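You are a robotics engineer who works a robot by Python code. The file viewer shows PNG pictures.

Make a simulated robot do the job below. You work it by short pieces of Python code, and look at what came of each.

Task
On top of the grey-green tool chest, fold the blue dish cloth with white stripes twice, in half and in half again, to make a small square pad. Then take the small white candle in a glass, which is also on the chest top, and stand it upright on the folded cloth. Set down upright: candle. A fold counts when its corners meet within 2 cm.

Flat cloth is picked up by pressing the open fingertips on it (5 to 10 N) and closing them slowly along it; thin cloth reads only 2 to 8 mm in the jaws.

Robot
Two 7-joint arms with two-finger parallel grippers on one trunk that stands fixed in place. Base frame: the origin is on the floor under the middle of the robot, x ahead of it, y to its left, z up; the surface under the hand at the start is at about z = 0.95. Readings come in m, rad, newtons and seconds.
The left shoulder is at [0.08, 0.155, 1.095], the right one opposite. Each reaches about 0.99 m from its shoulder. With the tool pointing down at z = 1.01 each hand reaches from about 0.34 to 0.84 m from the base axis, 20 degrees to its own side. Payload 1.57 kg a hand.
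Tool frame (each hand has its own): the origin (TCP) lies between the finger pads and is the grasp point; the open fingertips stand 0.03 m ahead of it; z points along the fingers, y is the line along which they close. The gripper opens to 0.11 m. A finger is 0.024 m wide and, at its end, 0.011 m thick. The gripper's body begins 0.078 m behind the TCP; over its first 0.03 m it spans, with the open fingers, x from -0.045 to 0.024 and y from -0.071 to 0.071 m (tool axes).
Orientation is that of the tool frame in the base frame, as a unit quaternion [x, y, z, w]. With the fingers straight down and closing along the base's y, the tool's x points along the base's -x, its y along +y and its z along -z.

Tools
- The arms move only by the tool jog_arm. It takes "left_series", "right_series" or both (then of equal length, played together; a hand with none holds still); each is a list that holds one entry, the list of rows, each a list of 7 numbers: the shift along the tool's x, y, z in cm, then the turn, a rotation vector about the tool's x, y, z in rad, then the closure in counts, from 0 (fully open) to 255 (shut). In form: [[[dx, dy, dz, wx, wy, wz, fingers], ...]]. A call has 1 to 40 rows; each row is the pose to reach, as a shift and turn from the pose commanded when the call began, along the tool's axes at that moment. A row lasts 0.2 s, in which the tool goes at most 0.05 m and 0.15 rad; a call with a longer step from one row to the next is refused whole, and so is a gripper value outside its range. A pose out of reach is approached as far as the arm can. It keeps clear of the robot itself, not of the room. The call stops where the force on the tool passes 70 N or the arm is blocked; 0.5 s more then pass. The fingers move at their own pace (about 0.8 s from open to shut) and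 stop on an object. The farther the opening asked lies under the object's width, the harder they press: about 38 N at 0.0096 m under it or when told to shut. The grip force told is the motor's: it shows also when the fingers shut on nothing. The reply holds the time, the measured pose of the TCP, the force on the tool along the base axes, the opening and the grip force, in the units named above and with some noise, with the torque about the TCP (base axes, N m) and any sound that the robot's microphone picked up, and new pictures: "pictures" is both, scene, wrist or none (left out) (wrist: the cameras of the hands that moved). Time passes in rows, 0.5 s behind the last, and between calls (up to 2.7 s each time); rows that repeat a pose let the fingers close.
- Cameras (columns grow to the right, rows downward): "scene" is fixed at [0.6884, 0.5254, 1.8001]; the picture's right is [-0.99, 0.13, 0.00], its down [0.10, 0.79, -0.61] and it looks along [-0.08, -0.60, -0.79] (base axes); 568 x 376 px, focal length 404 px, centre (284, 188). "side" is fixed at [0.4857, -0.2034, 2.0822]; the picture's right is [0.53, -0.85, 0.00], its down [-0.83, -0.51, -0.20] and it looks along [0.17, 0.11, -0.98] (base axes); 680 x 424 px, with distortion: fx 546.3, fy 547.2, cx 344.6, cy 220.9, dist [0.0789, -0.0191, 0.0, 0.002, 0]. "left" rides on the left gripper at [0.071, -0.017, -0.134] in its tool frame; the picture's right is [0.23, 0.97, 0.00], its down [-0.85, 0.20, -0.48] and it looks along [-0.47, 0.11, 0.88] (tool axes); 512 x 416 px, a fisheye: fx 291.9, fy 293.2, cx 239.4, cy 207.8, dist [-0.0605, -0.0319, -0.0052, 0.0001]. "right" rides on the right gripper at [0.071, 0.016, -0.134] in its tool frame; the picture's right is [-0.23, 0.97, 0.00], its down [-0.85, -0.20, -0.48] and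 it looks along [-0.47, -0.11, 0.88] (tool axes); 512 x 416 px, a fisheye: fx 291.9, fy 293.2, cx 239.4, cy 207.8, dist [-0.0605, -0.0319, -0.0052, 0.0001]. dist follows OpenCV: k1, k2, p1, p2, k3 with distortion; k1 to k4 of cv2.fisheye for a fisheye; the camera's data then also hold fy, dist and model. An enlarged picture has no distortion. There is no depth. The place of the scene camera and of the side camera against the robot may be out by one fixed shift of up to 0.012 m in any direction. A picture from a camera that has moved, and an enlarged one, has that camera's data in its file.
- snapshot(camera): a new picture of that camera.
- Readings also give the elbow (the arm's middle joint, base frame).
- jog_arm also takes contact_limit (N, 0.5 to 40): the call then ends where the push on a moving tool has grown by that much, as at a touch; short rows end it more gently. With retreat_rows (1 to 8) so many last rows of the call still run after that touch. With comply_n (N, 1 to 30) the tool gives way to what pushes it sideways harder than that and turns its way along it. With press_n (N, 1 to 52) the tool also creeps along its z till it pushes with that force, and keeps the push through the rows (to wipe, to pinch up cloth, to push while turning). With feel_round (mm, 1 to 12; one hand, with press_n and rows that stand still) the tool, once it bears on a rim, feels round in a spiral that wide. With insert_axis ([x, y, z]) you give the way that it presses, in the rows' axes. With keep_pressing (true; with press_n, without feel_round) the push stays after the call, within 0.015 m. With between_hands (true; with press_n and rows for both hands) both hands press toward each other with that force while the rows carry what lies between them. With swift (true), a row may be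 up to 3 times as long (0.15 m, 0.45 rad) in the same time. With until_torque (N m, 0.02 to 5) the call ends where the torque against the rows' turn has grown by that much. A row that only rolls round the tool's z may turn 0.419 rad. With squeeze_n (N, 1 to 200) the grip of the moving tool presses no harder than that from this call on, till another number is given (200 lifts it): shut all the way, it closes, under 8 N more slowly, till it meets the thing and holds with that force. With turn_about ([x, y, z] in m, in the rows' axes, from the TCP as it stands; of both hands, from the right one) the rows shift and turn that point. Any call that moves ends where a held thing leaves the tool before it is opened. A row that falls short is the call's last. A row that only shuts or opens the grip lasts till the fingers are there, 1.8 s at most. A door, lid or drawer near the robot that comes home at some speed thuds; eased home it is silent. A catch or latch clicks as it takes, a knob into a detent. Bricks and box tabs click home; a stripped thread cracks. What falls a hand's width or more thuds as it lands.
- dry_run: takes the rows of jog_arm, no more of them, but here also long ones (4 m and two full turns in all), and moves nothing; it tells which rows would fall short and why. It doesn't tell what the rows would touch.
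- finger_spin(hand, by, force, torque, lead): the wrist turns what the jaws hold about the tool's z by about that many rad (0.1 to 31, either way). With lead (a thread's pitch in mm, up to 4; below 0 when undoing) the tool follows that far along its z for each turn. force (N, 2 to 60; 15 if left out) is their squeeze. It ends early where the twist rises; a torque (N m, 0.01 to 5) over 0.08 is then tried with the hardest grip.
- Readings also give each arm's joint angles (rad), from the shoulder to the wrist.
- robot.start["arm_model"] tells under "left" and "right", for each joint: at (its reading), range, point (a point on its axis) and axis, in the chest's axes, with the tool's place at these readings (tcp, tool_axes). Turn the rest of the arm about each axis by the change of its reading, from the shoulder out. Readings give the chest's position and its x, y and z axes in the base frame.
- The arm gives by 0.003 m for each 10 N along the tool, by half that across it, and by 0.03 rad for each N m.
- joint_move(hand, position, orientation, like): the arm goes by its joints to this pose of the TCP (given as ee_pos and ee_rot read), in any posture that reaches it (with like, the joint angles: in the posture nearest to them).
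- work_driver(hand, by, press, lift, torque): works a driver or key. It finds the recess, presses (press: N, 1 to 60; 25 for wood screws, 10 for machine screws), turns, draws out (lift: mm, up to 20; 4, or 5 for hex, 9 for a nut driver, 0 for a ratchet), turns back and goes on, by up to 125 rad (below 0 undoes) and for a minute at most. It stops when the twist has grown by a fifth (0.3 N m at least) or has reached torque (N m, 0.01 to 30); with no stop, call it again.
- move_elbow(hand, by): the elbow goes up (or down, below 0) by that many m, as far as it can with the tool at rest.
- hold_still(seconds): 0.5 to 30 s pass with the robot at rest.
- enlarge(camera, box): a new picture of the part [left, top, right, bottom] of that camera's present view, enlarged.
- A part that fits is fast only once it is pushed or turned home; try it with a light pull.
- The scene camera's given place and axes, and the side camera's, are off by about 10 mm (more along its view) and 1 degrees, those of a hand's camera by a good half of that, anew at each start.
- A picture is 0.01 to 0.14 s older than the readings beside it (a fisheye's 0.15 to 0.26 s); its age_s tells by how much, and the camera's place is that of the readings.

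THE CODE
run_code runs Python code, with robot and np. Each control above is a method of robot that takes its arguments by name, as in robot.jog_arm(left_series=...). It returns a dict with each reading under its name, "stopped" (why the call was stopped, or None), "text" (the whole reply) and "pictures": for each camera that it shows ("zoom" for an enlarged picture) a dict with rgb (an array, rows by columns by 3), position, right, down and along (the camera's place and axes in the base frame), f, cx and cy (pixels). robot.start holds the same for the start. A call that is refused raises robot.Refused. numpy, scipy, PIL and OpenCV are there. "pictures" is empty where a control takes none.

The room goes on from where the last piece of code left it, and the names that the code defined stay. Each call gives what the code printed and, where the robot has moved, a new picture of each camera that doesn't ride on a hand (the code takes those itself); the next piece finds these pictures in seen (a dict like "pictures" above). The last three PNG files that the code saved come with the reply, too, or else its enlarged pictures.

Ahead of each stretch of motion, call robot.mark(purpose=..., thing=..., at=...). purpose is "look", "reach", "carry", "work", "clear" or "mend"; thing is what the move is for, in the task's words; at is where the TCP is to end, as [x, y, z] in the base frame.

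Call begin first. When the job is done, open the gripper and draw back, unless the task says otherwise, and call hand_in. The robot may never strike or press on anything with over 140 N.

Request:
begin()

```text
The code runs in /workdir/runs/start0.
time: 0.0
left_ee_pos: [0.5005, 0.114, 1.2169]
left_ee_rot: [-0.001, 1.0, 0.0, -0.001]
left_contact_force: [-1.3, -0.8, 0.8]
left_ft_torque: [0.0, 0.05, 0.0]
left_width: 0.1099
left_finger_force: 0.1
left_joint angles: [-0.178, 0.105, 0.058, 1.667, -0.164, 1.408, 0.267]
left_elbow: [0.1569, 0.2005, 1.4786]
right_ee_pos: [0.5248, -0.4239, 1.2147]
right_ee_rot: [0.001, 1.0, 0.0, -0.001]
right_contact_force: [0.6, 0.3, -0.2]
right_ft_torque: [-0.01, 0.01, 0.0]
right_width: 0.1101
right_finger_force: 0.1
right_joint angles: [0.433, 0.264, -0.009, 1.319, -0.141, 1.489, -0.435]
right_elbow: [0.2048, -0.2722, 1.4505]
chest position: [0.0831, -0.0007, 1.0945]
chest axes: [[1.0, 0.0, -0.0027], [0.0, 1.0, 0.0006], [0.0027, -0.0006, 1.0]]
at 0 s; pictures: scene, side
```

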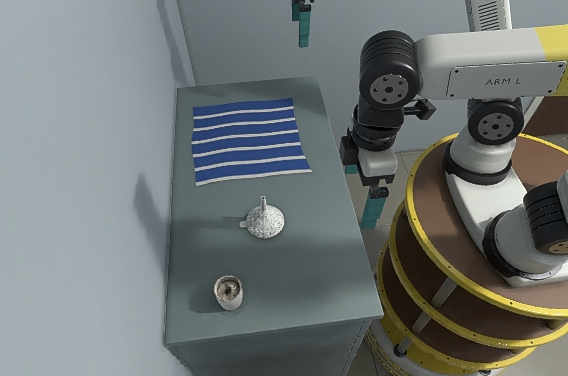

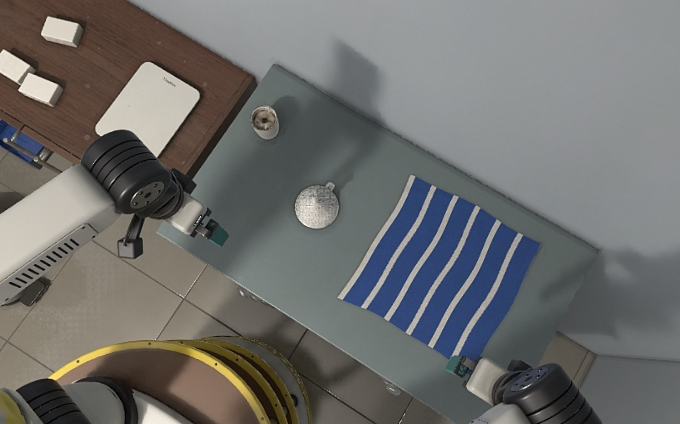

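```python
import pickle, cv2
from PIL import Image
S=robot.start
print(S.keys())
for k,v in S['pictures'].items():
    print(k,{a:(b if a!='rgb' else b.shape) for a,b in v.items()})
print(S['arm_model'])
z1=robot.enlarge(camera='scene',box=[170,75,340,205])
z2=robot.enlarge(camera='side',box=[320,160,560,380])
z3=robot.enlarge(camera='scene',box=[190,185,310,325])
for z in (z1,z2,z3):
    print(z['text'])
    print({a:(b if a!='rgb' else b.shape) for a,b in z['pictures']['zoom'].items()})
```

```text
dict_keys(['stopped', 'text', 'time', 'left_ee_pos', 'left_ee_rot', 'left_contact_force', 'left_ft_torque', 'left_width', 'left_finger_force', 'left_joint angles', 'left_elbow', 'right_ee_pos', 'right_ee_rot', 'right_contact_force', 'right_ft_torque', 'right_width', 'right_finger_force', 'right_joint angles', 'right_elbow', 'chest position', 'chest axes', 'pictures', 'arm_model'])
scene {'position': array([0.6884, 0.5254, 1.8001]), 'right': array([-0.9913,  0.1314,  0.    ]), 'down': array([ 0.1043,  0.7873, -0.6077]), 'along': array([-0.0798, -0.6025, -0.7941]), 'f': 404.5, 'cx': 284.0, 'cy': 188.0, 'age_s': 0.042, 'rgb': (376, 568, 3)}
right {'position': array([ 0.4548, -0.4085,  1.3492]), 'right': array([ 2.279e-01,  9.736e-01, -6.000e-04]), 'down': array([ 0.8555, -0.1999,  0.4777]), 'along': array([ 0.465 , -0.1095, -0.8785]), 'f': 291.9, 'cx': 239.4, 'cy': 207.8, 'fy': 293.2, 'dist': array([-0.0605, -0.0319, -0.0052,  0.0001]), 'model': 'fisheye', 'age_s': 0.226, 'rgb': (416, 512, 3)}
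left {'position': array([0.4296, 0.0961, 1.3508]), 'right': array([-2.272e-01,  9.738e-01,  1.000e-04]), 'down': array([0.8556, 0.1996, 0.4776]), 'along': array([ 0.4651,  0.1087, -0.8786]), 'f': 291.9, 'cx': 239.4, 'cy': 207.8, 'fy': 293.2, 'dist': array([-0.0605, -0.0319, -0.0052,  0.0001]), 'model': 'fisheye', 'age_s': 0.208, 'rgb': (416, 512, 3)}
side {'position': array([ 0.4857, -0.2034,  2.0822]), 'right': array([ 0.5254, -0.8509,  0.    ]), 'down': array([-0.8337, -0.5148, -0.2   ]), 'along': array([ 0.1702,  0.1051, -0.9798]), 'f': 546.3, 'cx': 344.6, 'cy': 220.9, 'fy': 547.2, 'dist': array([ 0.0789, -0.0191,  0.    ,  0.002 ,  0.    ]), 'model': 'radial', 'age_s': 0.042, 'rgb': (424, 680, 3)}
{'left': {'at': [-0.1789, 0.10437, 0.05847, 1.66644, -0.16424, 1.40935, 0.26651], 'range': [[-2.25147, 2.25147], [-1.46608, 2.05949], [-2.56563, 2.56563], [0.03491, 2.56563], [-2.86234, 2.86234], [-2.00713, 2.00713], [-3.00197, 3.00197]], 'point': [[-0.0026, 0.1317, -0.1478], [-0.003, 0.1557, 0.0002], [0.0087, 0.1722, 0.1161], [0.0734, 0.2013, 0.3841], [0.1868, 0.1769, 0.4043], [0.4122, 0.1154, 0.3673], [0.4125, 0.1153, 0.2973]], 'axis': [[-0.0027, 0.1599, 0.9871], [0.1783, 0.9714, -0.1569], [-0.0998, -0.1407, -0.985], [0.2352, 0.9586, -0.1608], [-0.9529, 0.26, 0.1563], [0.2633, 0.9647, 0.0006], [-0.0045, 0.0006, 1.0]], 'slides': [False, False, False, False, False, False, False], 'tcp': [0.4133, 0.1152, 0.1243], 'tool_axes': [[-1.0, 0.0, -0.0045], [0.0, 1.0, -0.0006], [0.0045, -0.0006, -1.0]]}, 'right': {'at': [0.43249, 0.26354, -0.0082, 1.31947, -0.14224, 1.48911, -0.43371], 'range': [[-2.25147, 2.25147], [-1.46608, 2.05949], [-2.56563, 2.56563], [0.03491, 2.56563], [-2.86234, 2.86234], [-2.00713, 2.00713], [-3.00197, 3.00197]], 'point': [[-0.0026, -0.1305, -0.1477], [-0.003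, -0.1543, 0.0004], [0.0245, -0.1851, 0.1106], [0.1224, -0.2708, 0.3554], [0.2235, -0.3237, 0.3848], [0.4374, -0.4227, 0.3666], [0.4378, -0.4228, 0.2966]], 'axis': [[0.0027, 0.1587, -0.9873], [0.4187, 0.8964, 0.1453], [0.2339, -0.261, 0.9365], [0.4258, 0.8935, 0.1426], [0.9047, -0.4189, -0.0772], [0.4202, 0.9074, 0.0014], [0.0045, -0.0006, -1.0]], 'slides': [False, False, False, False, False, False, False], 'tcp': [0.4385, -0.4229, 0.1236], 'tool_axes': [[-1.0, 0.0, -0.0045], [0.0, 1.0, -0.0006], [0.0045, -0.0006, -1.0]]}}
2.89 times; it has an f, cx and cy of its own
{'position': array([0.6884, 0.5254, 1.8001]), 'right': array([-0.9913,  0.1314,  0.    ]), 'down': array([ 0.1043,  0.7873, -0.6077]), 'along': array([-0.0798, -0.6025, -0.7941]), 'f': 1169.9, 'cx': 367.9, 'cy': 326.8, 'age_s': 0.042, 'rgb': (376, 568, 3)}
1.94 times; it has an f, cx and cy of its own
{'position': array([ 0.4857, -0.2034,  2.0822]), 'right': array([ 0.5254, -0.8509,  0.    ]), 'down': array([-0.8337, -0.5148, -0.2   ]), 'along': array([ 0.1702,  0.1051, -0.9798]), 'f': 1058.4, 'cx': 158.0, 'cy': 117.5, 'age_s': 0.042, 'rgb': (423, 680, 3)}
2.69 times; it has an f, cx and cy of its own
{'position': array([0.6884, 0.5254, 1.8001]), 'right': array([-0.9913,  0.1314,  0.    ]), 'down': array([ 0.1043,  0.7873, -0.6077]), 'along': array([-0.0798, -0.6025, -0.7941]), 'f': 1086.3, 'cx': 375.3, 'cy': 8.1, 'age_s': 0.042, 'rgb': (376, 568, 3)}
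at 0 s; pictures: 002_zoom.png, 003_zoom.png, 004_zoom.png
```

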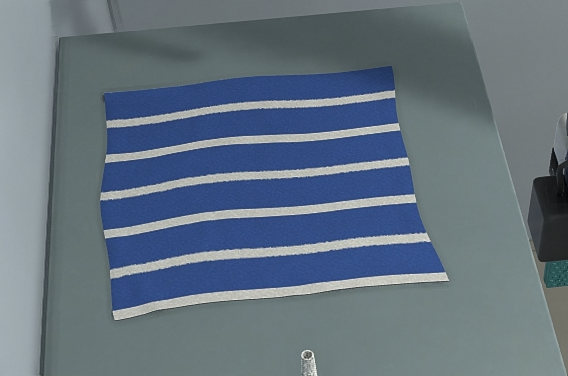

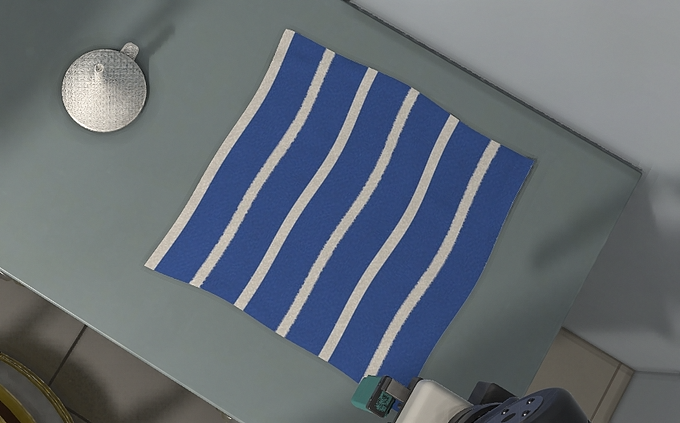

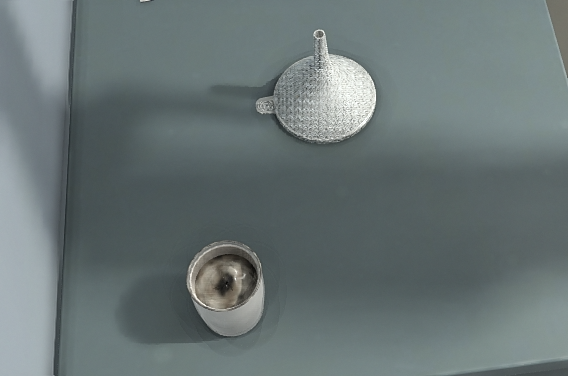

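```python
import os
def ray(c,u,v):
    m=c.get('model')
    fx=c['f']; fy=c.get('fy',fx)
    K=np.array([[fx,0,c['cx']],[0,fy,c['cy']],[0,0,1.]])
    p=np.array([[[u,v]]],float)
    if m=='fisheye':
        x,y=cv2.fisheye.undistortPoints(p,K,np.array(c['dist'],float))[0,0]
    elif m=='radial':
        x,y=cv2.undistortPoints(p,K,np.array(c['dist'],float))[0,0]
    else:
        x,y=(u-c['cx'])/fx,(v-c['cy'])/fy
    d=x*np.array(c['right'])+y*np.array(c['down'])+np.array(c['along'])
    return d/np.linalg.norm(d)
def onz(c,u,v,z):
    d=ray(c,u,v); p=np.array(c['position']); return p+d*(z-p[2])/d[2]
def proj(c,P):
    P=np.atleast_2d(P)-np.array(c['position'])
    Q=np.stack([P@np.array(c['right']),P@np.array(c['down']),P@np.array(c['along'])],1)
    fx=c['f']; fy=c.get('fy',fx)
    K=np.array([[fx,0,c['cx']],[0,fy,c['cy']],[0,0,1.]])
    m=c.get('model')
    if m=='fisheye':
        return cv2.fisheye.projectPoints(Q[None].astype(float),np.zeros(3),np.zeros(3),K,np.array(c['dist'],float))[0][0]
    D=np.array(c['dist'],float) if m=='radial' else np.zeros(5)
    return cv2.projectPoints(Q.astype(float),np.zeros(3),np.zeros(3),K,D)[0][:,0]
def tri(*obs):
    A=np.zeros((3,3));b=np.zeros(3)
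    for c,u,v in obs:
        d=ray(c,u,v);M=np.eye(3)-np.outer(d,d);A+=M;b+=M@np.array(c['position'])
    P=np.linalg.solve(A,b)
    e=[np.linalg.norm(np.cross(P-np.array(c['position']),ray(c,u,v))) for c,u,v in obs]
    return P,e
np.set_printoptions(precision=4,suppress=True)
Z1,Z2,Z3=[z['pictures']['zoom'] for z in (z1,z2,z3)]
pairs={'farL':((114,320),(286,29)),'nearL':((449,281),(144.5,266)),'farR':((104,93),(536,159))}
for k,(a,b) in pairs.items():
    print(k,tri((Z1,*a),(Z2,*b)),onz(Z1,*a,.95),onz(Z2,*b,.95))
print('nearR',onz(Z1,392,66,.95))
sc=S['pictures']['scene'];sd=S['pictures']['side']
for k,a,b in [('chest farR',(177,88),(600,251)),('chest farL',(165,343),(275,64)),('chest nearL',(382,316),(158,232))]:
    print(k,tri((sc,*a),(sd,*b)),onz(sc,*a,.95),onz(sd,*b,.95))
print(onz(sc,316,76,.95))
print('funnel tip',tri((Z3,320,34),(Z2,99,69)))
print('candle top',tri((Z3,225,275),(sd,264,120)))
for h in('left','right'):
    Image.fromarray(S['pictures'][h]['rgb']).resize((1024,832),Image.LANCZOS).save(f'{h}0.png')
```

```text
farL (array([ 0.835 , -0.1502,  0.9616]), [np.float64(0.0036934171042948562), np.float64(0.003693417104294714)]) [ 0.8333 -0.1581  0.95  ] [ 0.8424 -0.1502  0.95  ]
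nearL (array([ 0.5301, -0.1529,  0.9657]), [np.float64(0.0073727577768938945), np.float64(0.0073727577768936845)]) [ 0.52   -0.1635  0.95  ] [ 0.538  -0.1543  0.95  ]
farR (array([ 0.845 , -0.4481,  0.9732]), [np.float64(0.005526494288126568), np.float64(0.00552649428812699)]) [ 0.8438 -0.4723  0.95  ] [ 0.8584 -0.4544  0.95  ]
nearR [ 0.529  -0.4753  0.95  ]
chest farR (array([ 0.8951, -0.5558,  0.9649]), [np.float64(0.0034865324866072086), np.float64(0.0034865324866068946)]) [ 0.8952 -0.573   0.95  ] [ 0.9043 -0.5614  0.95  ]
chest farL (array([0.9027, 0.2408, 0.9424]), [np.float64(0.0039698579766711895), np.float64(0.00396985797667097)]) [0.8968 0.2444 0.95  ] [0.9041 0.2377 0.95  ]
chest nearL (array([0.4484, 0.2438, 0.9444]), [np.float64(0.009220540272115522), np.float64(0.009220540272115739)]) [0.4411 0.2483 0.95  ] [0.4571 0.2378 0.95  ]
[ 0.4343 -0.575   0.95  ]
funnel tip (array([ 0.669 , -0.0168,  1.06  ]), [np.float64(0.00539678255311165), np.float64(0.005396782553111596)])
candle top (array([0.7616, 0.1665, 1.01  ]), [np.float64(0.003813101181023469), np.float64(0.0038131011810233198)])
at 0 s; pictures: left0.png, right0.png
```

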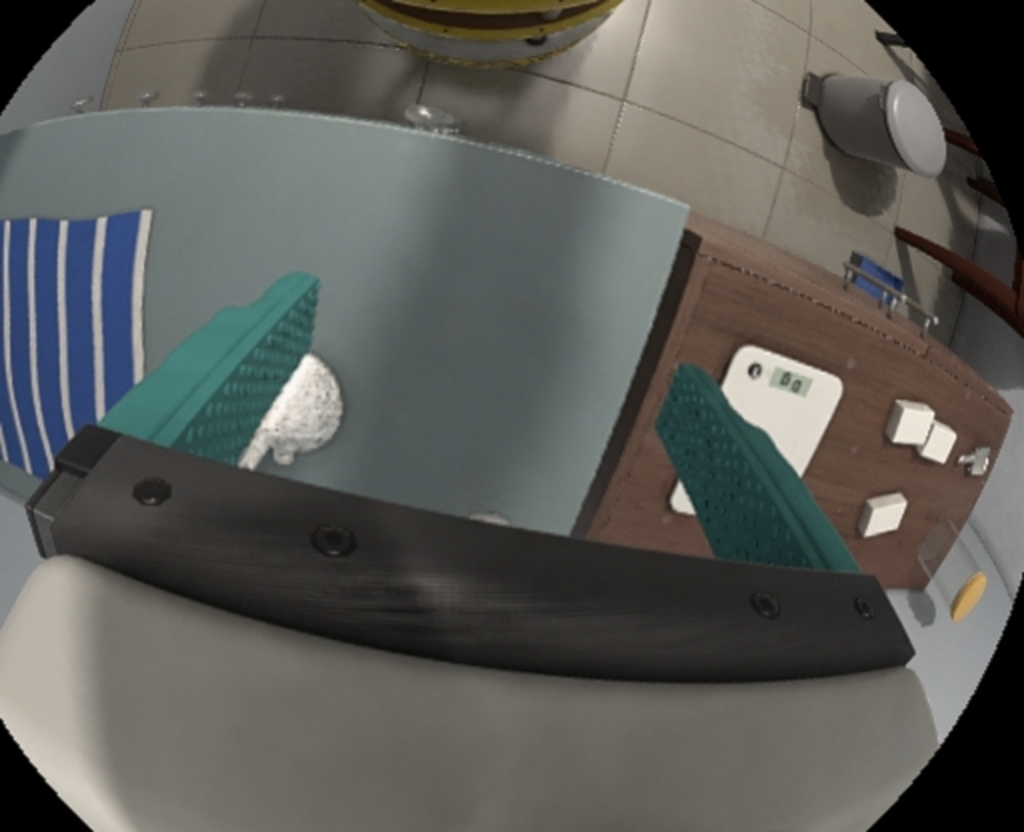

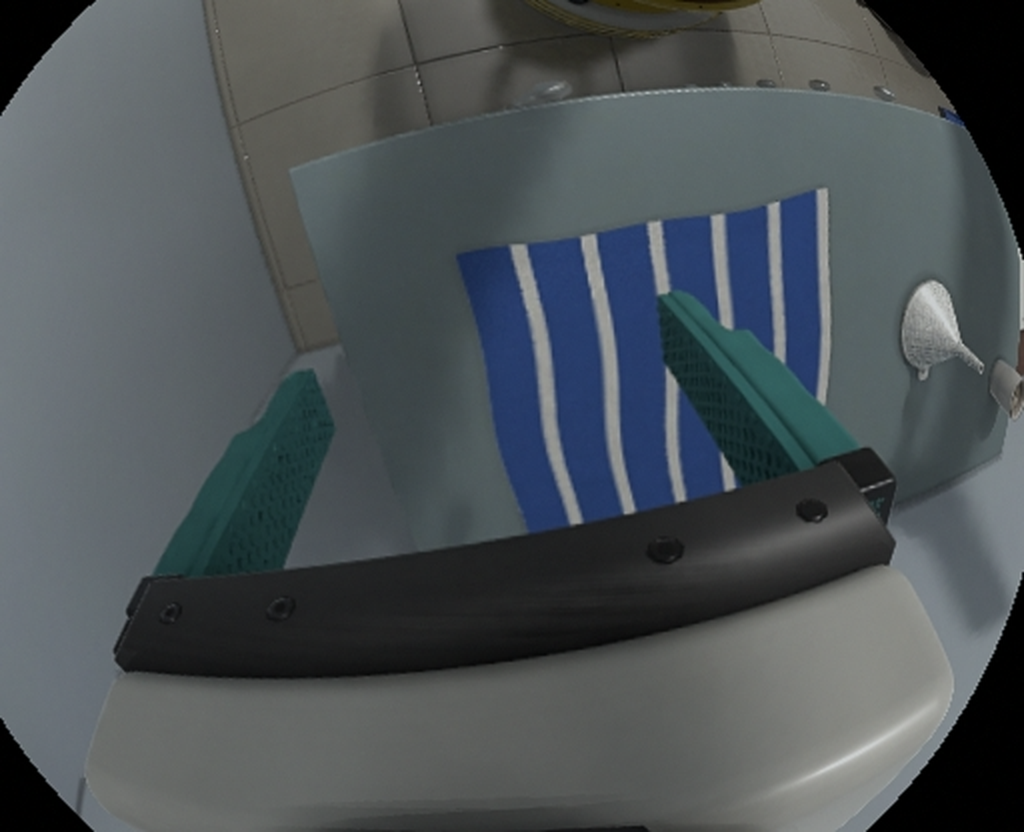

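```python
def zoom(cam,u,v,r=25):
    z=robot.enlarge(camera=cam,box=[int(u-r),int(v-r),int(u+r),int(v+r)])
    return z['pictures']['zoom']
def crop(c,u,v,r=16,s=10):
    u=int(round(u));v=int(round(v))
    im=np.pad(c['rgb'],((r,r),(r,r),(0,0)))[v:v+2*r,u:u+2*r]
    im=cv2.resize(im,None,fx=s,fy=s,interpolation=cv2.INTER_CUBIC)
    cv2.putText(im,f'{u-r},{v-r}',(2,14),0,.5,(255,255,0),1)
    return im
Lc=S['pictures']['left'];Rc=S['pictures']['right']
tiles=[crop(sc,196,186),crop(sc,312,172),crop(sc,193,107),crop(sc,292,98),
       crop(sd,412,175),crop(sd,338,298),crop(sd,541,243),crop(Lc,76,105),
       crop(Rc,414,94),crop(Rc,229,127),crop(Rc,145,85),crop(Lc,344,103)]
Image.fromarray(np.vstack([np.hstack(tiles[i:i+4]) for i in (0,4,8)])).save('t1.png')
tiles=[crop(sc,177,88),crop(sc,165,343),crop(sc,382,316),crop(sc,316,76),
       crop(sd,600,251),crop(sd,275,64),crop(sd,158,232),crop(Rc,500,228),
       crop(sc,368,222),crop(sc,303,40),crop(sd,220,236),crop(sd,455,365)]
Image.fromarray(np.vstack([np.hstack(tiles[i:i+4]) for i in (0,4,8)])).save('t2.png')
for c,n in ((sc,'sc'),(sd,'sd')):
    for h in ('left','right'):
        p=np.array(S[h+'_ee_pos'])
        print(n,h,proj(c,[p+[sx*.012,sy*y,-.03] for sy in(1,-1) for y in (.055,.066) for sx in (1,-1)]).round(1).tolist())
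```

```text
sc left [[356.1, 229.7], [369.3, 228.1], [357.6, 235.0], [370.9, 233.4], [342.5, 181.3], [354.6, 180.1], [341.3, 176.9], [353.3, 175.7]]
sc right [[296.8, 53.4], [306.0, 52.7], [297.4, 55.9], [306.7, 55.2], [290.7, 29.8], [299.4, 29.2], [290.1, 27.6], [298.8, 27.0]]
sd left [[163.8, 200.0], [155.3, 211.9], [158.4, 196.6], [149.9, 208.5], [218.6, 234.0], [210.3, 246.2], [224.1, 237.4], [215.8, 249.6]]
sd right [[450.8, 361.7], [443.4, 375.2], [444.7, 357.8], [437.2, 371.3], [513.6, 401.3], [506.3, 415.3], [520.1, 405.4], [512.8, 419.4]]
at 0 s; pictures: t1.png, t2.png
```

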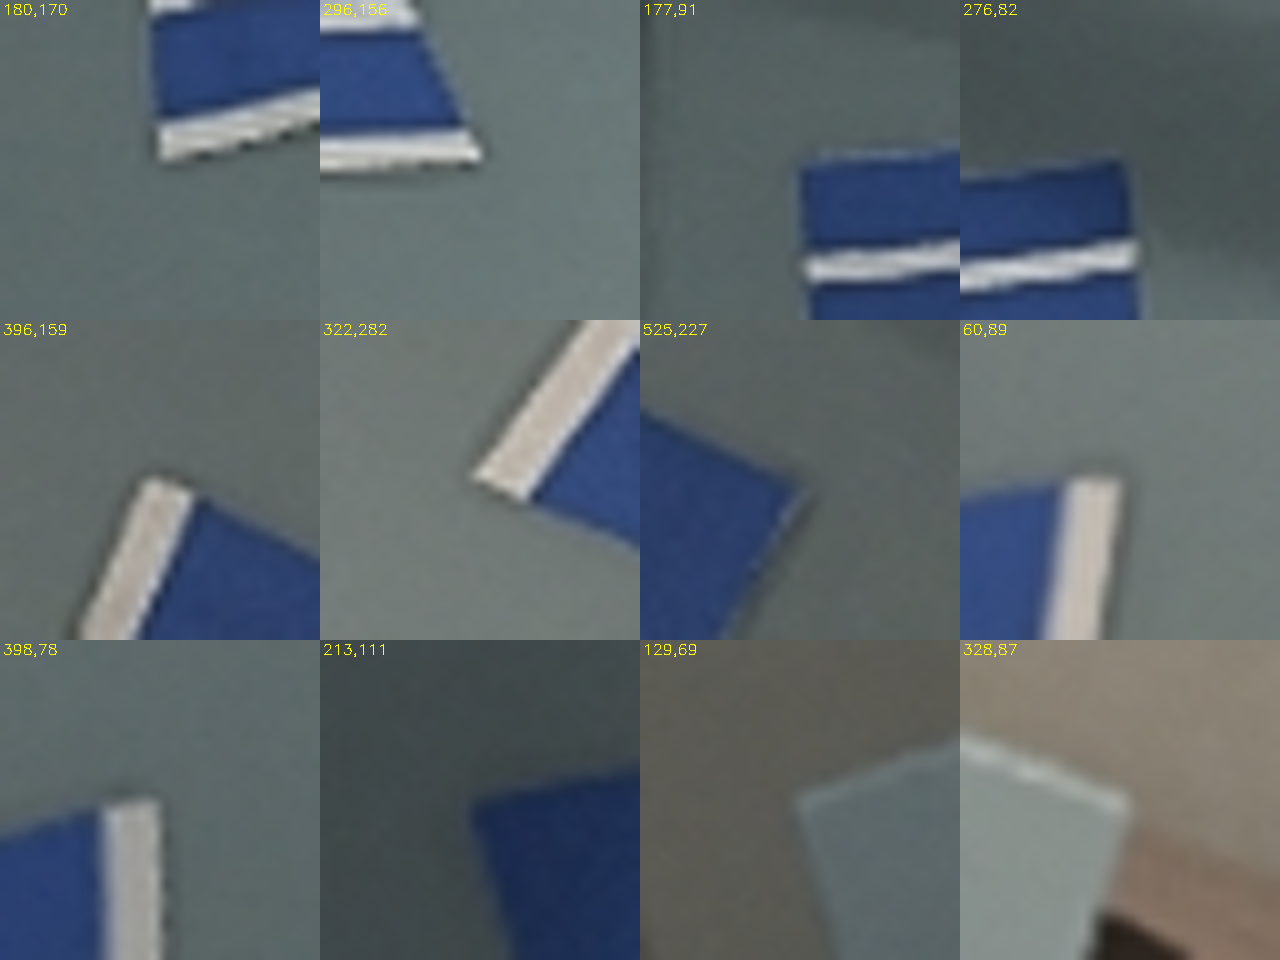

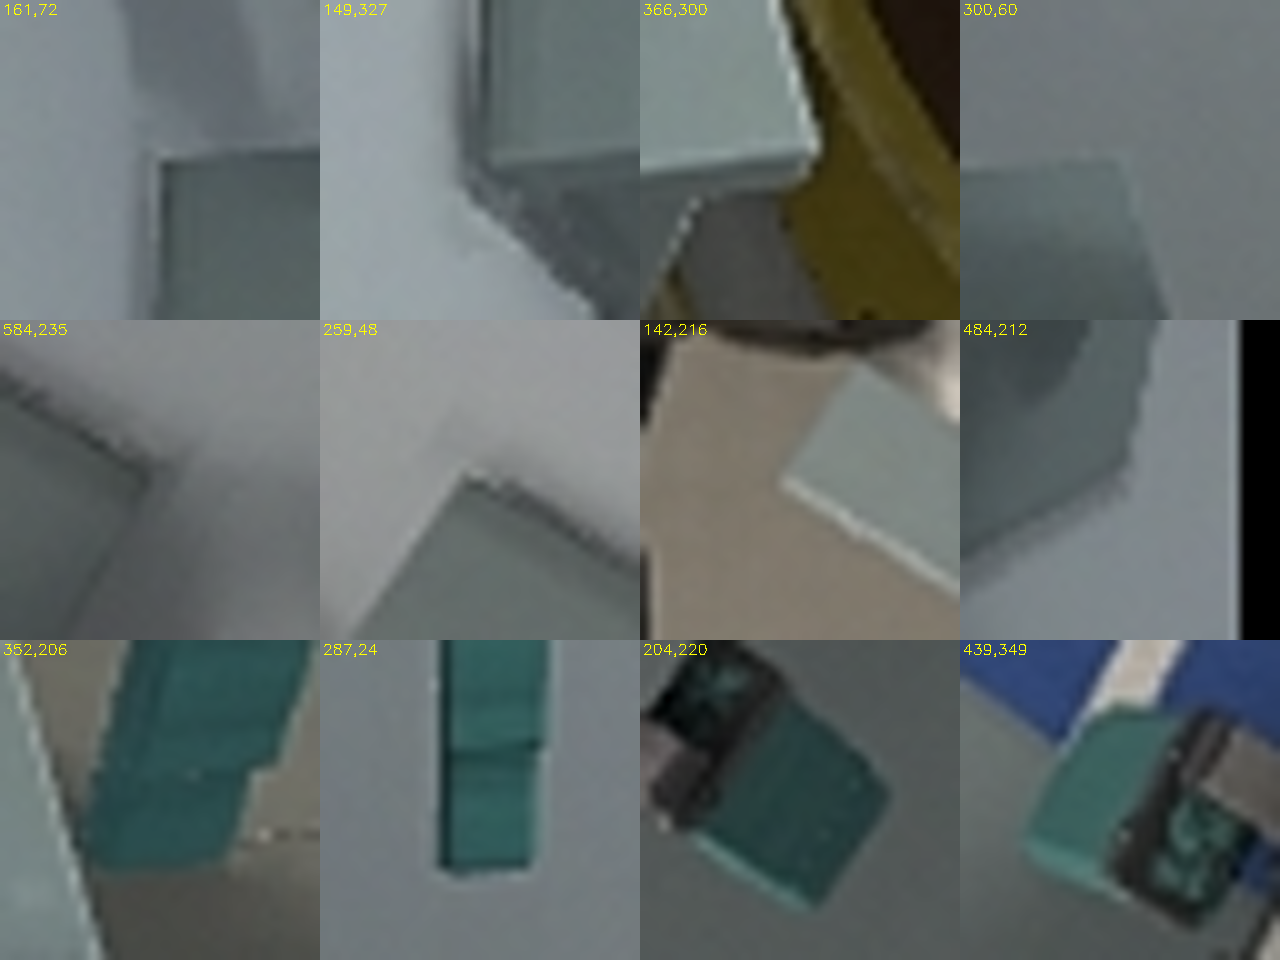

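```python
from scipy.optimize import least_squares
from scipy.spatial.transform import Rotation as Rot
def adj(c,d):
    c=dict(c);R=Rot.from_rotvec(d[3:]).as_matrix()
    c['position']=np.array(c['position'])+d[:3]
    for k in('right','down','along'):c[k]=R@np.array(c[k])
    return c
cams={'sc':sc,'sd':sd,'L':Lc,'R':Rc}
names=['fL','nL','fR','nR','cfR','cfL','cnL','cnR']
obs=[('sc','fL',195.9,186.2),('sc','nL',312.3,172.2),('sc','fR',192.8,106.9),('sc','nR',292.2,97.8),
('sd','fL',411.1,174.5),('sd','nL',337.3,297.6),('sd','fR',541.7,243.7),('L','nL',76.1,104.8),('L','cnL',345,102.7),
('R','nL',413.8,94),('R','nR',228,127.4),('R','cnR',144.5,84.9),('R','cfL',500.4,226.5),
('sc','cfR',176.6,87.8),('sc','cfL',165,343.5),('sc','cnL',383.9,315),('sc','cnR',316,75.6),
('sd','cfR',600,250.7),('sd','cfL',273.7,63.7),('sd','cnL',155.8,232.2)]
pl=np.array(S['left_ee_pos']);pr=np.array(S['right_ee_pos'])
fix=[('sc',pl+[.012,.064,-.03],361,229.2),('sc',pl+[-.012,.064,-.03],374.5,227.6),
('sc',pr+[.012,.064,-.03],299,47.5),('sc',pr+[-.012,.064,-.03],308,46.9),
('sd',pl+[.012,-.064,-.03],229,235.2),('sd',pl+[-.012,-.064,-.03],221.7,247),
('sd',pr+[.012,.064,-.03],452.5,356.5),('sd',pr+[-.012,.064,-.03],445.4,369.5)]
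P0=np.array([[.835,-.15],[.53,-.155],[.845,-.46],[.53,-.47],[.9,-.56],[.9,.24],[.45,.24],[.44,-.57]])
def res(x):
    C={k:adj(c,x[6*i:6*i+6]) for i,(k,c) in enumerate(cams.items())}
    z=x[24];P=x[25:].reshape(-1,2);r=[]
    for c,n,u,v in obs:
        i=names.index(n);r+=list((proj(C[c],[*P[i],z+(0.002 if i<4 else -0.001)])[0]-[u,v])/(0.5 if i<4 else 1.0))
    for c,p,u,v in fix:r+=list((proj(C[c],p)[0]-[u,v])/1.0)
    for i in range(4):
        r+=list(x[6*i:6*i+3]/(.01 if i<2 else .004))+list(x[6*i+3:6*i+6]/(.012 if i<2 else .007))
    r.append((z-.95)/.005)
    return np.array(r)
sol=least_squares(res,np.r_[np.zeros(24),.95,P0.ravel()])
x=sol.x;print(sol.cost,x[:24].reshape(4,6),x[24]);PP=dict(zip(names,x[25:].reshape(-1,2)));print(PP)
print(sol.fun.round(1))
DSC,DSD=x[:6],x[6:12]
def ortho(c,z=0.952,x0=.43,x1=.92,y0=-.58,y1=-.06,s=1600,grid=True):
    xs=x1-(np.arange(int((x1-x0)*s))+.5)/s; ys=y1-(np.arange(int((y1-y0)*s))+.5)/s
    X,Y=np.meshgrid(xs,ys,indexing='ij')
    uv=proj(c,np.stack([X.ravel(),Y.ravel(),np.full(X.size,z)],1)).reshape(*X.shape,2).astype(np.float32)-.5
    im=cv2.remap(c['rgb'],uv[...,0],uv[...,1],cv2.INTER_CUBIC)
    if grid:
        ov=im.copy()
        for gx in np.arange(np.ceil(x0/.05)*.05,x1,.05):
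            r=int((x1-gx)*s);cv2.line(ov,(0,r),(im.shape[1],r),(255,255,0),1);cv2.putText(im,f'{gx:.2f}',(2,r-2),0,.45,(255,255,0),1);cv2.putText(ov,f'{gx:.2f}',(2,r-2),0,.45,(255,255,0),1)
        for gy in np.arange(np.ceil(y0/.05)*.05,y1,.05):
            r=int((y1-gy)*s);cv2.line(ov,(r,0),(r,im.shape[0]),(255,255,0),1);cv2.putText(im,f'{gy:.2f}',(r+2,12),0,.45,(255,255,0),1);cv2.putText(ov,f'{gy:.2f}',(r+2,12),0,.45,(255,255,0),1)
        im=cv2.addWeighted(im,.7,ov,.3,0)
    return im
Image.fromarray(np.hstack([ortho(adj(sc,DSC),x[24]+.002),ortho(adj(sd,DSD),x[24]+.002)])).save('o.png')
```

```text
6.0423939161692015 [[-0.0005 -0.0067 -0.0147  0.0082 -0.0061 -0.0004]
 [-0.0055 -0.0009 -0.0003  0.009   0.0032 -0.0015]
 [ 0.004  -0.0008 -0.0013 -0.0014 -0.0048  0.0035]
 [-0.0015 -0.0019  0.0007  0.0007 -0.001   0.0003]] 0.9490966218167805
{'fL': array([ 0.8345, -0.1409]), 'nL': array([ 0.5286, -0.1445]), 'fR': array([ 0.8445, -0.4454]), 'nR': array([ 0.5379, -0.4463]), 'cfR': array([ 0.8947, -0.551 ]), 'cfL': array([0.8968, 0.2506]), 'cnL': array([0.4459, 0.2531]), 'cnR': array([ 0.4445, -0.5459])}
[ 0.3 -0.8 -0.4  0.3 -0.5  0.5  0.2 -0.1 -0.2 -0.6  0.   0.2 -0.   0.5
  0.1  0.2 -0.3 -0.1 -0.1 -0.3  0.   0.1 -0.   0.1  0.3  0.6  0.3 -0.7
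  0.5  0.1  0.1  0.3  0.2  0.2 -0.1 -0.4  0.2 -0.2 -0.  -0.1 -0.2 -0.1
 -0.1 -0.1 -0.3  0.4  0.2  0.2  0.6 -0.1 -0.3  0.3  0.1 -0.2 -0.2  0.2
 -0.  -0.7 -1.5  0.7 -0.5 -0.  -0.5 -0.1 -0.   0.7  0.3 -0.1  1.  -0.2
 -0.3 -0.2 -0.7  0.5 -0.4 -0.5  0.2  0.1 -0.1  0.  -0.2]
at 0 s; pictures: o.png
```

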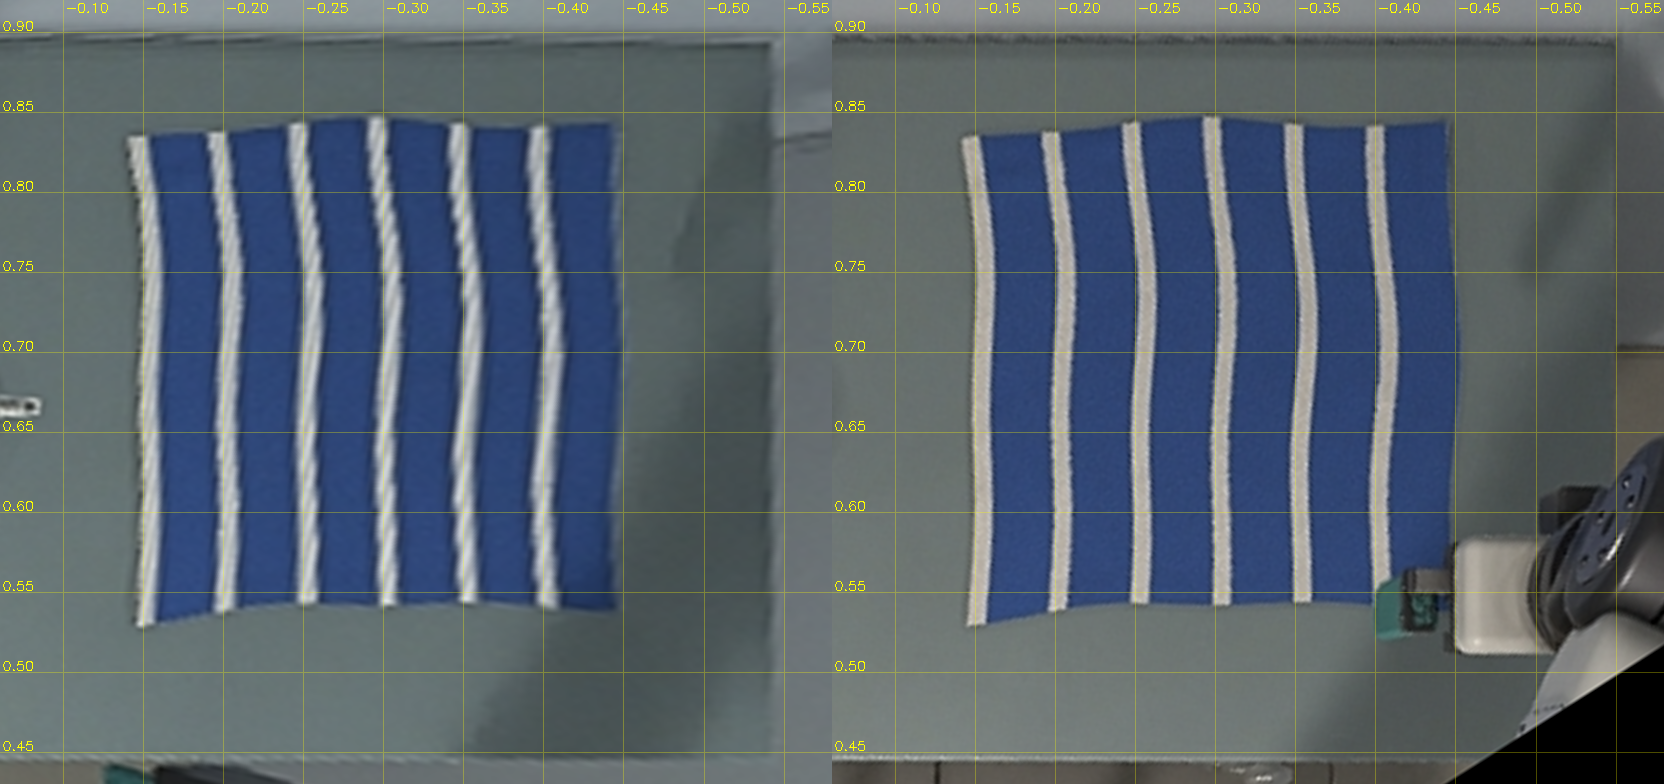

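```python
def Rtool(az,tilt,roll=0):
    # fingers lean towards azimuth az by tilt (deg); roll about tool z
    R0=np.array([[-1,0,0],[0,1,0],[0,0,-1.]])
    return (Rot.from_euler('z',az,degrees=True)*Rot.from_euler('y',-tilt,degrees=True)).as_matrix()@R0@Rot.from_euler('z',roll,degrees=True).as_matrix()
CMD={h:(np.array(S[h+'_ee_pos']),Rot.from_quat(S[h+'_ee_rot']).as_matrix()) for h in('left','right')}
def row(base,p,R,g):
    p0,R0=base
    return [*(R0.T@(np.array(p)-p0)*100).tolist(),*Rot.from_matrix(R0.T@R).as_rotvec().tolist(),float(g)]
for h,tip in(('left',[.822,-.17,.951]),('right',[.831,-.417,.951])):
  for az in (0,-15):
    for t in (15,20,25,30,35):
        R=Rtool(az,t);p=np.array(tip)-R@[.012,0,.03]
        try:
            r=robot.dry_run(**{h+'_series':[[row(CMD[h],p,R,150)]]})
            print(h,az,t,p,r['text'][:300])
        except robot.Refused as e: print(h,az,t,'refused',e)
za=robot.enlarge(camera='side',box=[385,160,498,230])['pictures']['zoom']
zb=robot.enlarge(camera='side',box=[460,210,573,280])['pictures']['zoom']
zc=robot.enlarge(camera='scene',box=[185,262,279,324])['pictures']['zoom']
```

```text
left 0 15 [ 0.8258 -0.17    0.9831] left hand would fall short: row 1 (row 1: the arm is stretched; short by 0.032 m and 0.017 rad; no clear posture reaches the last pose from here; it does with the tool turned by [0.0, -0.524, 0.0] rad about the base axes)
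left 0 20 [ 0.823  -0.17    0.9833] every row is in reach
left 0 25 [ 0.8202 -0.17    0.9833] every row is in reach
left 0 30 [ 0.8174 -0.17    0.983 ] every row is in reach
left 0 35 [ 0.8146 -0.17    0.9825] every row is in reach
left -15 15 [ 0.8257 -0.171   0.9831] left hand would fall short: row 1 (row 1: the arm is stretched; short by 0.025 m and 0.017 rad; no clear posture reaches the last pose from here; it does with the tool turned by [-0.14, -0.506, 0.0] rad about the base axes)
left -15 20 [ 0.823  -0.1703  0.9833] every row is in reach
left -15 25 [ 0.8203 -0.1695  0.9833] every row is in reach
left -15 30 [ 0.8175 -0.1688  0.983 ] every row is in reach
left -15 35 [ 0.8149 -0.1681  0.9825] every row is in reach
right 0 15 [ 0.8348 -0.417   0.9831] right hand would fall short: row 1 (row 1: the arm is stretched; short by 0.01 m and 0.0 rad; no clear posture reaches the last pose from here; it does with the tool turned by [0.0, -0.262, 0.0] rad about the base axes)
right 0 20 [ 0.832  -0.417   0.9833] every row is in reach
right 0 25 [ 0.8292 -0.417   0.9833] every row is in reach
right 0 30 [ 0.8264 -0.417   0.983 ] every row is in reach
right 0 35 [ 0.8236 -0.417   0.9825] every row is in reach
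right -15 15 [ 0.8347 -0.418   0.9831] every row is in reach
right -15 20 [ 0.832  -0.4173  0.9833] every row is in reach
right -15 25 [ 0.8293 -0.4165  0.9833] every row is in reach
right -15 30 [ 0.8265 -0.4158  0.983 ] every row is in reach
right -15 35 [ 0.8239 -0.4151  0.9825] every row is in reach
at 0 s; pictures: scene, side, 025_zoom.png, 026_zoom.png, 027_zoom.png
```

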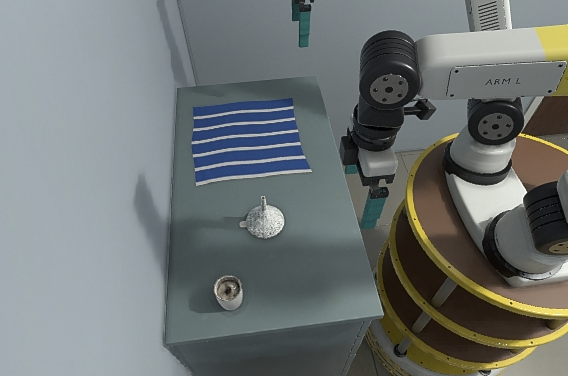

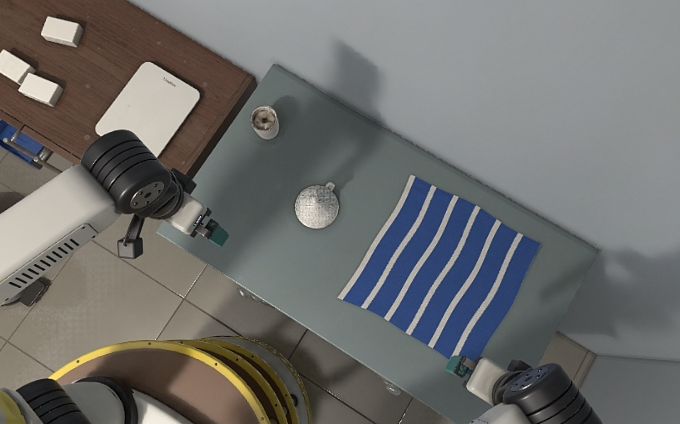

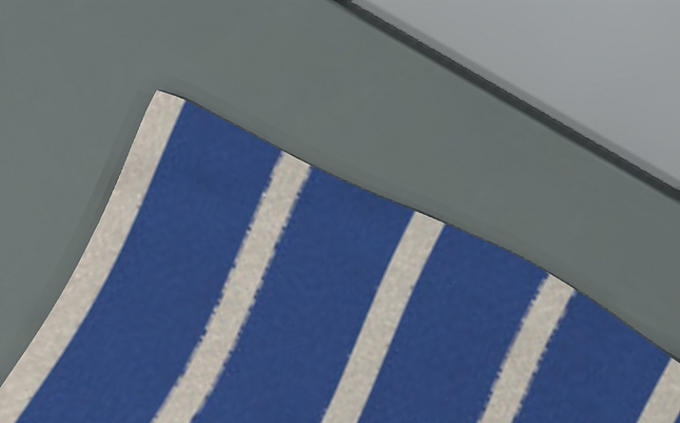

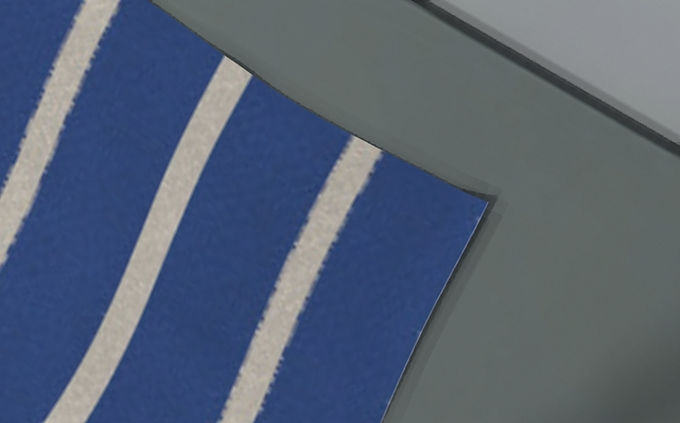

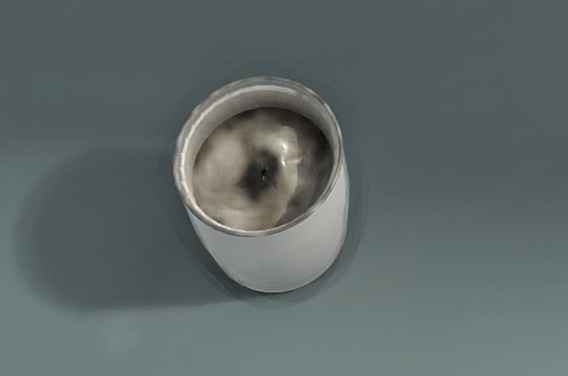

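```python
from scipy.spatial.transform import Slerp
from scipy.interpolate import CubicSpline
def cnt(w): return float(np.clip(255*(1-w/0.11),0,255))
GR={'left':0.,'right':0.}
LAST=S
def ease(n): 
    t=np.arange(1,n+1)/n; return .5-.5*np.cos(np.pi*t)
def bez(P,s):
    P=[np.array(p,float) for p in P]
    while len(P)>1: P=[a*(1-s)+b*s for a,b in zip(P,P[1:])]
    return P[0]
def path(h,ctrl,R1,g1,n,rs=(0,1),gs=(0,1),start=None):
    p0,R0,g0=start if start else (*CMD[h],GR[h])
    P=[p0]+list(ctrl)
    ss=np.linspace(0,1,400);pts=np.array([bez(P,s) for s in ss])
    L=np.r_[0,np.cumsum(np.linalg.norm(np.diff(pts,axis=0),axis=1))];L=L/L[-1] if L[-1]>0 else ss
    sl=Slerp([0,1],Rot.from_matrix([R0,R1]));out=[]
    for e in ease(n):
        p=bez(P,np.interp(e,L,ss))
        a=float(np.clip((e-rs[0])/(rs[1]-rs[0]),0,1));b=float(np.clip((e-gs[0])/(gs[1]-gs[0]),0,1))
        out.append((p,sl(a).as_matrix(),g0+(g1-g0)*b))
    return out
def show(r,hs=('left','right')):
    print('t',r['time'],'stopped',r['stopped'])
    for h in hs:
        R=Rot.from_quat(r[h+'_ee_rot']).as_matrix()
        print(h,'p',np.array(r[h+'_ee_pos']),'cmd',CMD[h][0],'rot err',Rot.from_matrix(R@CMD[h][1].T).as_rotvec(),'F',r[h+'_contact_force'],'T',r[h+'_ft_torque'],'w',r[h+'_width'],'gf',r[h+'_finger_force'],'q',r[h+'_joint angles'],'elbow',r[h+'_elbow'])
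def series(T): return {h+'_series':[[row(CMD[h],*w) for w in W]] for h,W in T.items()}
def dry(**T): print(robot.dry_run(**series(T))['text'])
def go(T,**kw):
    global LAST
    r=robot.jog_arm(**series(T),**kw);LAST=r
    for h,W in T.items():
        CMD[h]=(np.array(W[-1][0]),W[-1][1]);GR[h]=W[-1][2]
    show(r,list(T));return r
def savecams(name,hs=('left','right'),s=2):
    out={h:robot.snapshot(camera=h)['pictures'][h] for h in hs}
    Image.fromarray(np.hstack([cv2.resize(out[h]['rgb'],None,fx=s,fy=s,interpolation=cv2.INTER_CUBIC) for h in hs])).save(name)
    return out
Rg=Rtool(0,24);EDGE=np.array([.012,0,.03])
tipL=np.array([.8235,-.168,.951]);tipR=np.array([.8305,-.4195,.951])
gL=tipL-Rg@EDGE;gR=tipR-Rg@EDGE
up=np.array([0,0,1.])
preL=gL+.025*up;preR=gR+.025*up
g40=cnt(.04)
TL=path('left',[[.60,-.06,1.23],[.76,-.17,1.17],preL],Rg,g40,20,rs=(0,.75),gs=(0,.6))
TR=path('right',[[.66,-.42,1.21],[.79,-.42,1.12],preR],Rg,g40,20,rs=(0,.75),gs=(0,.6))
print(np.array([w[0] for w in TL]))
d=robot.dry_run(**series({'left':TL,'right':TR}))['text'];print(d)
if 'short' not in d:
    robot.mark(purpose='reach',thing='far corners of the blue dish cloth',at=preR.tolist())
    r=go({'left':TL,'right':TR})
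    H1=savecams('h.png')
```

```text
[[ 0.5021  0.1112  1.2171]
 [ 0.5069  0.103   1.2176]
 [ 0.5151  0.0896  1.2183]
 [ 0.5267  0.0716  1.2186]
 [ 0.5419  0.0496  1.2182]
 [ 0.5606  0.0247  1.2165]
 [ 0.5827 -0.0022  1.2128]
 [ 0.6077 -0.03    1.2066]
 [ 0.6351 -0.0575  1.1972]
 [ 0.6639 -0.0834  1.1843]
 [ 0.693  -0.1068  1.1676]
 [ 0.7211 -0.1267  1.1474]
 [ 0.7468 -0.1424  1.1245]
 [ 0.7691 -0.1538  1.1   ]
 [ 0.7872 -0.1612  1.0757]
 [ 0.8011 -0.1653  1.0534]
 [ 0.8109 -0.1673  1.0344]
 [ 0.8174 -0.1679  1.0201]
 [ 0.8211 -0.168   1.0113]
 [ 0.8223 -0.168   1.0083]]
every row is in reach
t 5.2 stopped None
left p [ 0.8204 -0.1679  1.0081] cmd [ 0.8223 -0.168   1.0083] rot err [ 0.0039 -0.0002  0.0008] F [-1.0, -0.2, 0.9] T [-0.05, 0.01, 0.0] w 0.0396 gf 0.1 q [-0.475, 1.15, 0.058, 0.642, -0.436, 1.073, 0.613] elbow [0.4149, 0.0063, 1.2474]
right p [ 0.8301 -0.4194  1.0115] cmd [ 0.8293 -0.4195  1.0083] rot err [-0.     -0.0022  0.    ] F [-0.4, 0.3, -0.2] T [-0.03, 0.02, -0.03] w 0.04 gf 0.0 q [0.368, 0.929, 0.049, 0.817, -0.045, 0.942, -0.365] elbow [0.3937, -0.3054, 1.2754]
at 5 s; pictures: scene, side
```

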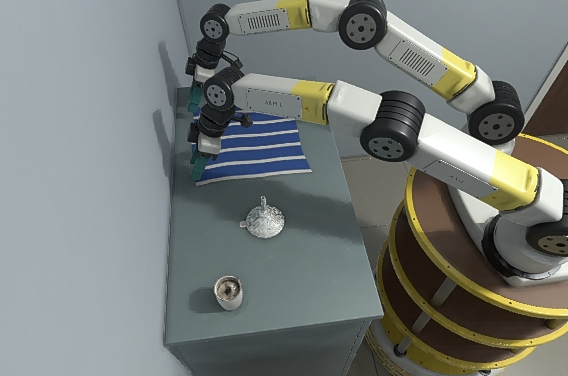

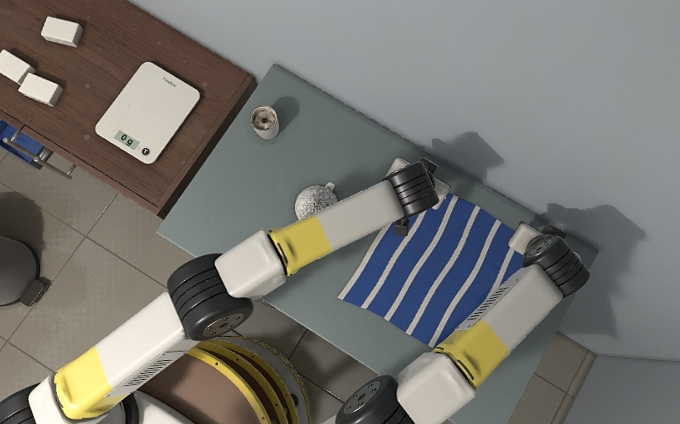

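```python
def overlay(c,pts,s=3,box=(130,60,400,300)):
    im=cv2.resize(c['rgb'],None,fx=s,fy=s,interpolation=cv2.INTER_CUBIC)
    for P,col in pts:
        for u,v in proj(c,P): cv2.circle(im,(int(u*s),int(v*s)),3,col,-1)
    return im[box[1]*s:box[3]*s,box[0]*s:box[2]*s]
def pose(r,h): return np.array(r[h+'_ee_pos']),Rot.from_quat(r[h+'_ee_rot']).as_matrix()
def tips(r,h):
    p,R=pose(r,h);w=r[h+'_width']/2
    return [p+R@[sx*.012,sy*w,.03] for sx in(1,-1) for sy in(1,-1)]
ims=[]
for h,k,tp in(('left','fL',tipL),('right','fR',tipR)):
    ims.append(overlay(H1[h],[(tips(LAST,h),(255,0,0)),([[*PP[k],.951]],(255,255,0)),([tp+[0,.02,0],tp-[0,.02,0]],(0,255,0))]))
Image.fromarray(np.hstack(ims)).save('h2.png')
```

```text
at 5 s; pictures: h2.png
```

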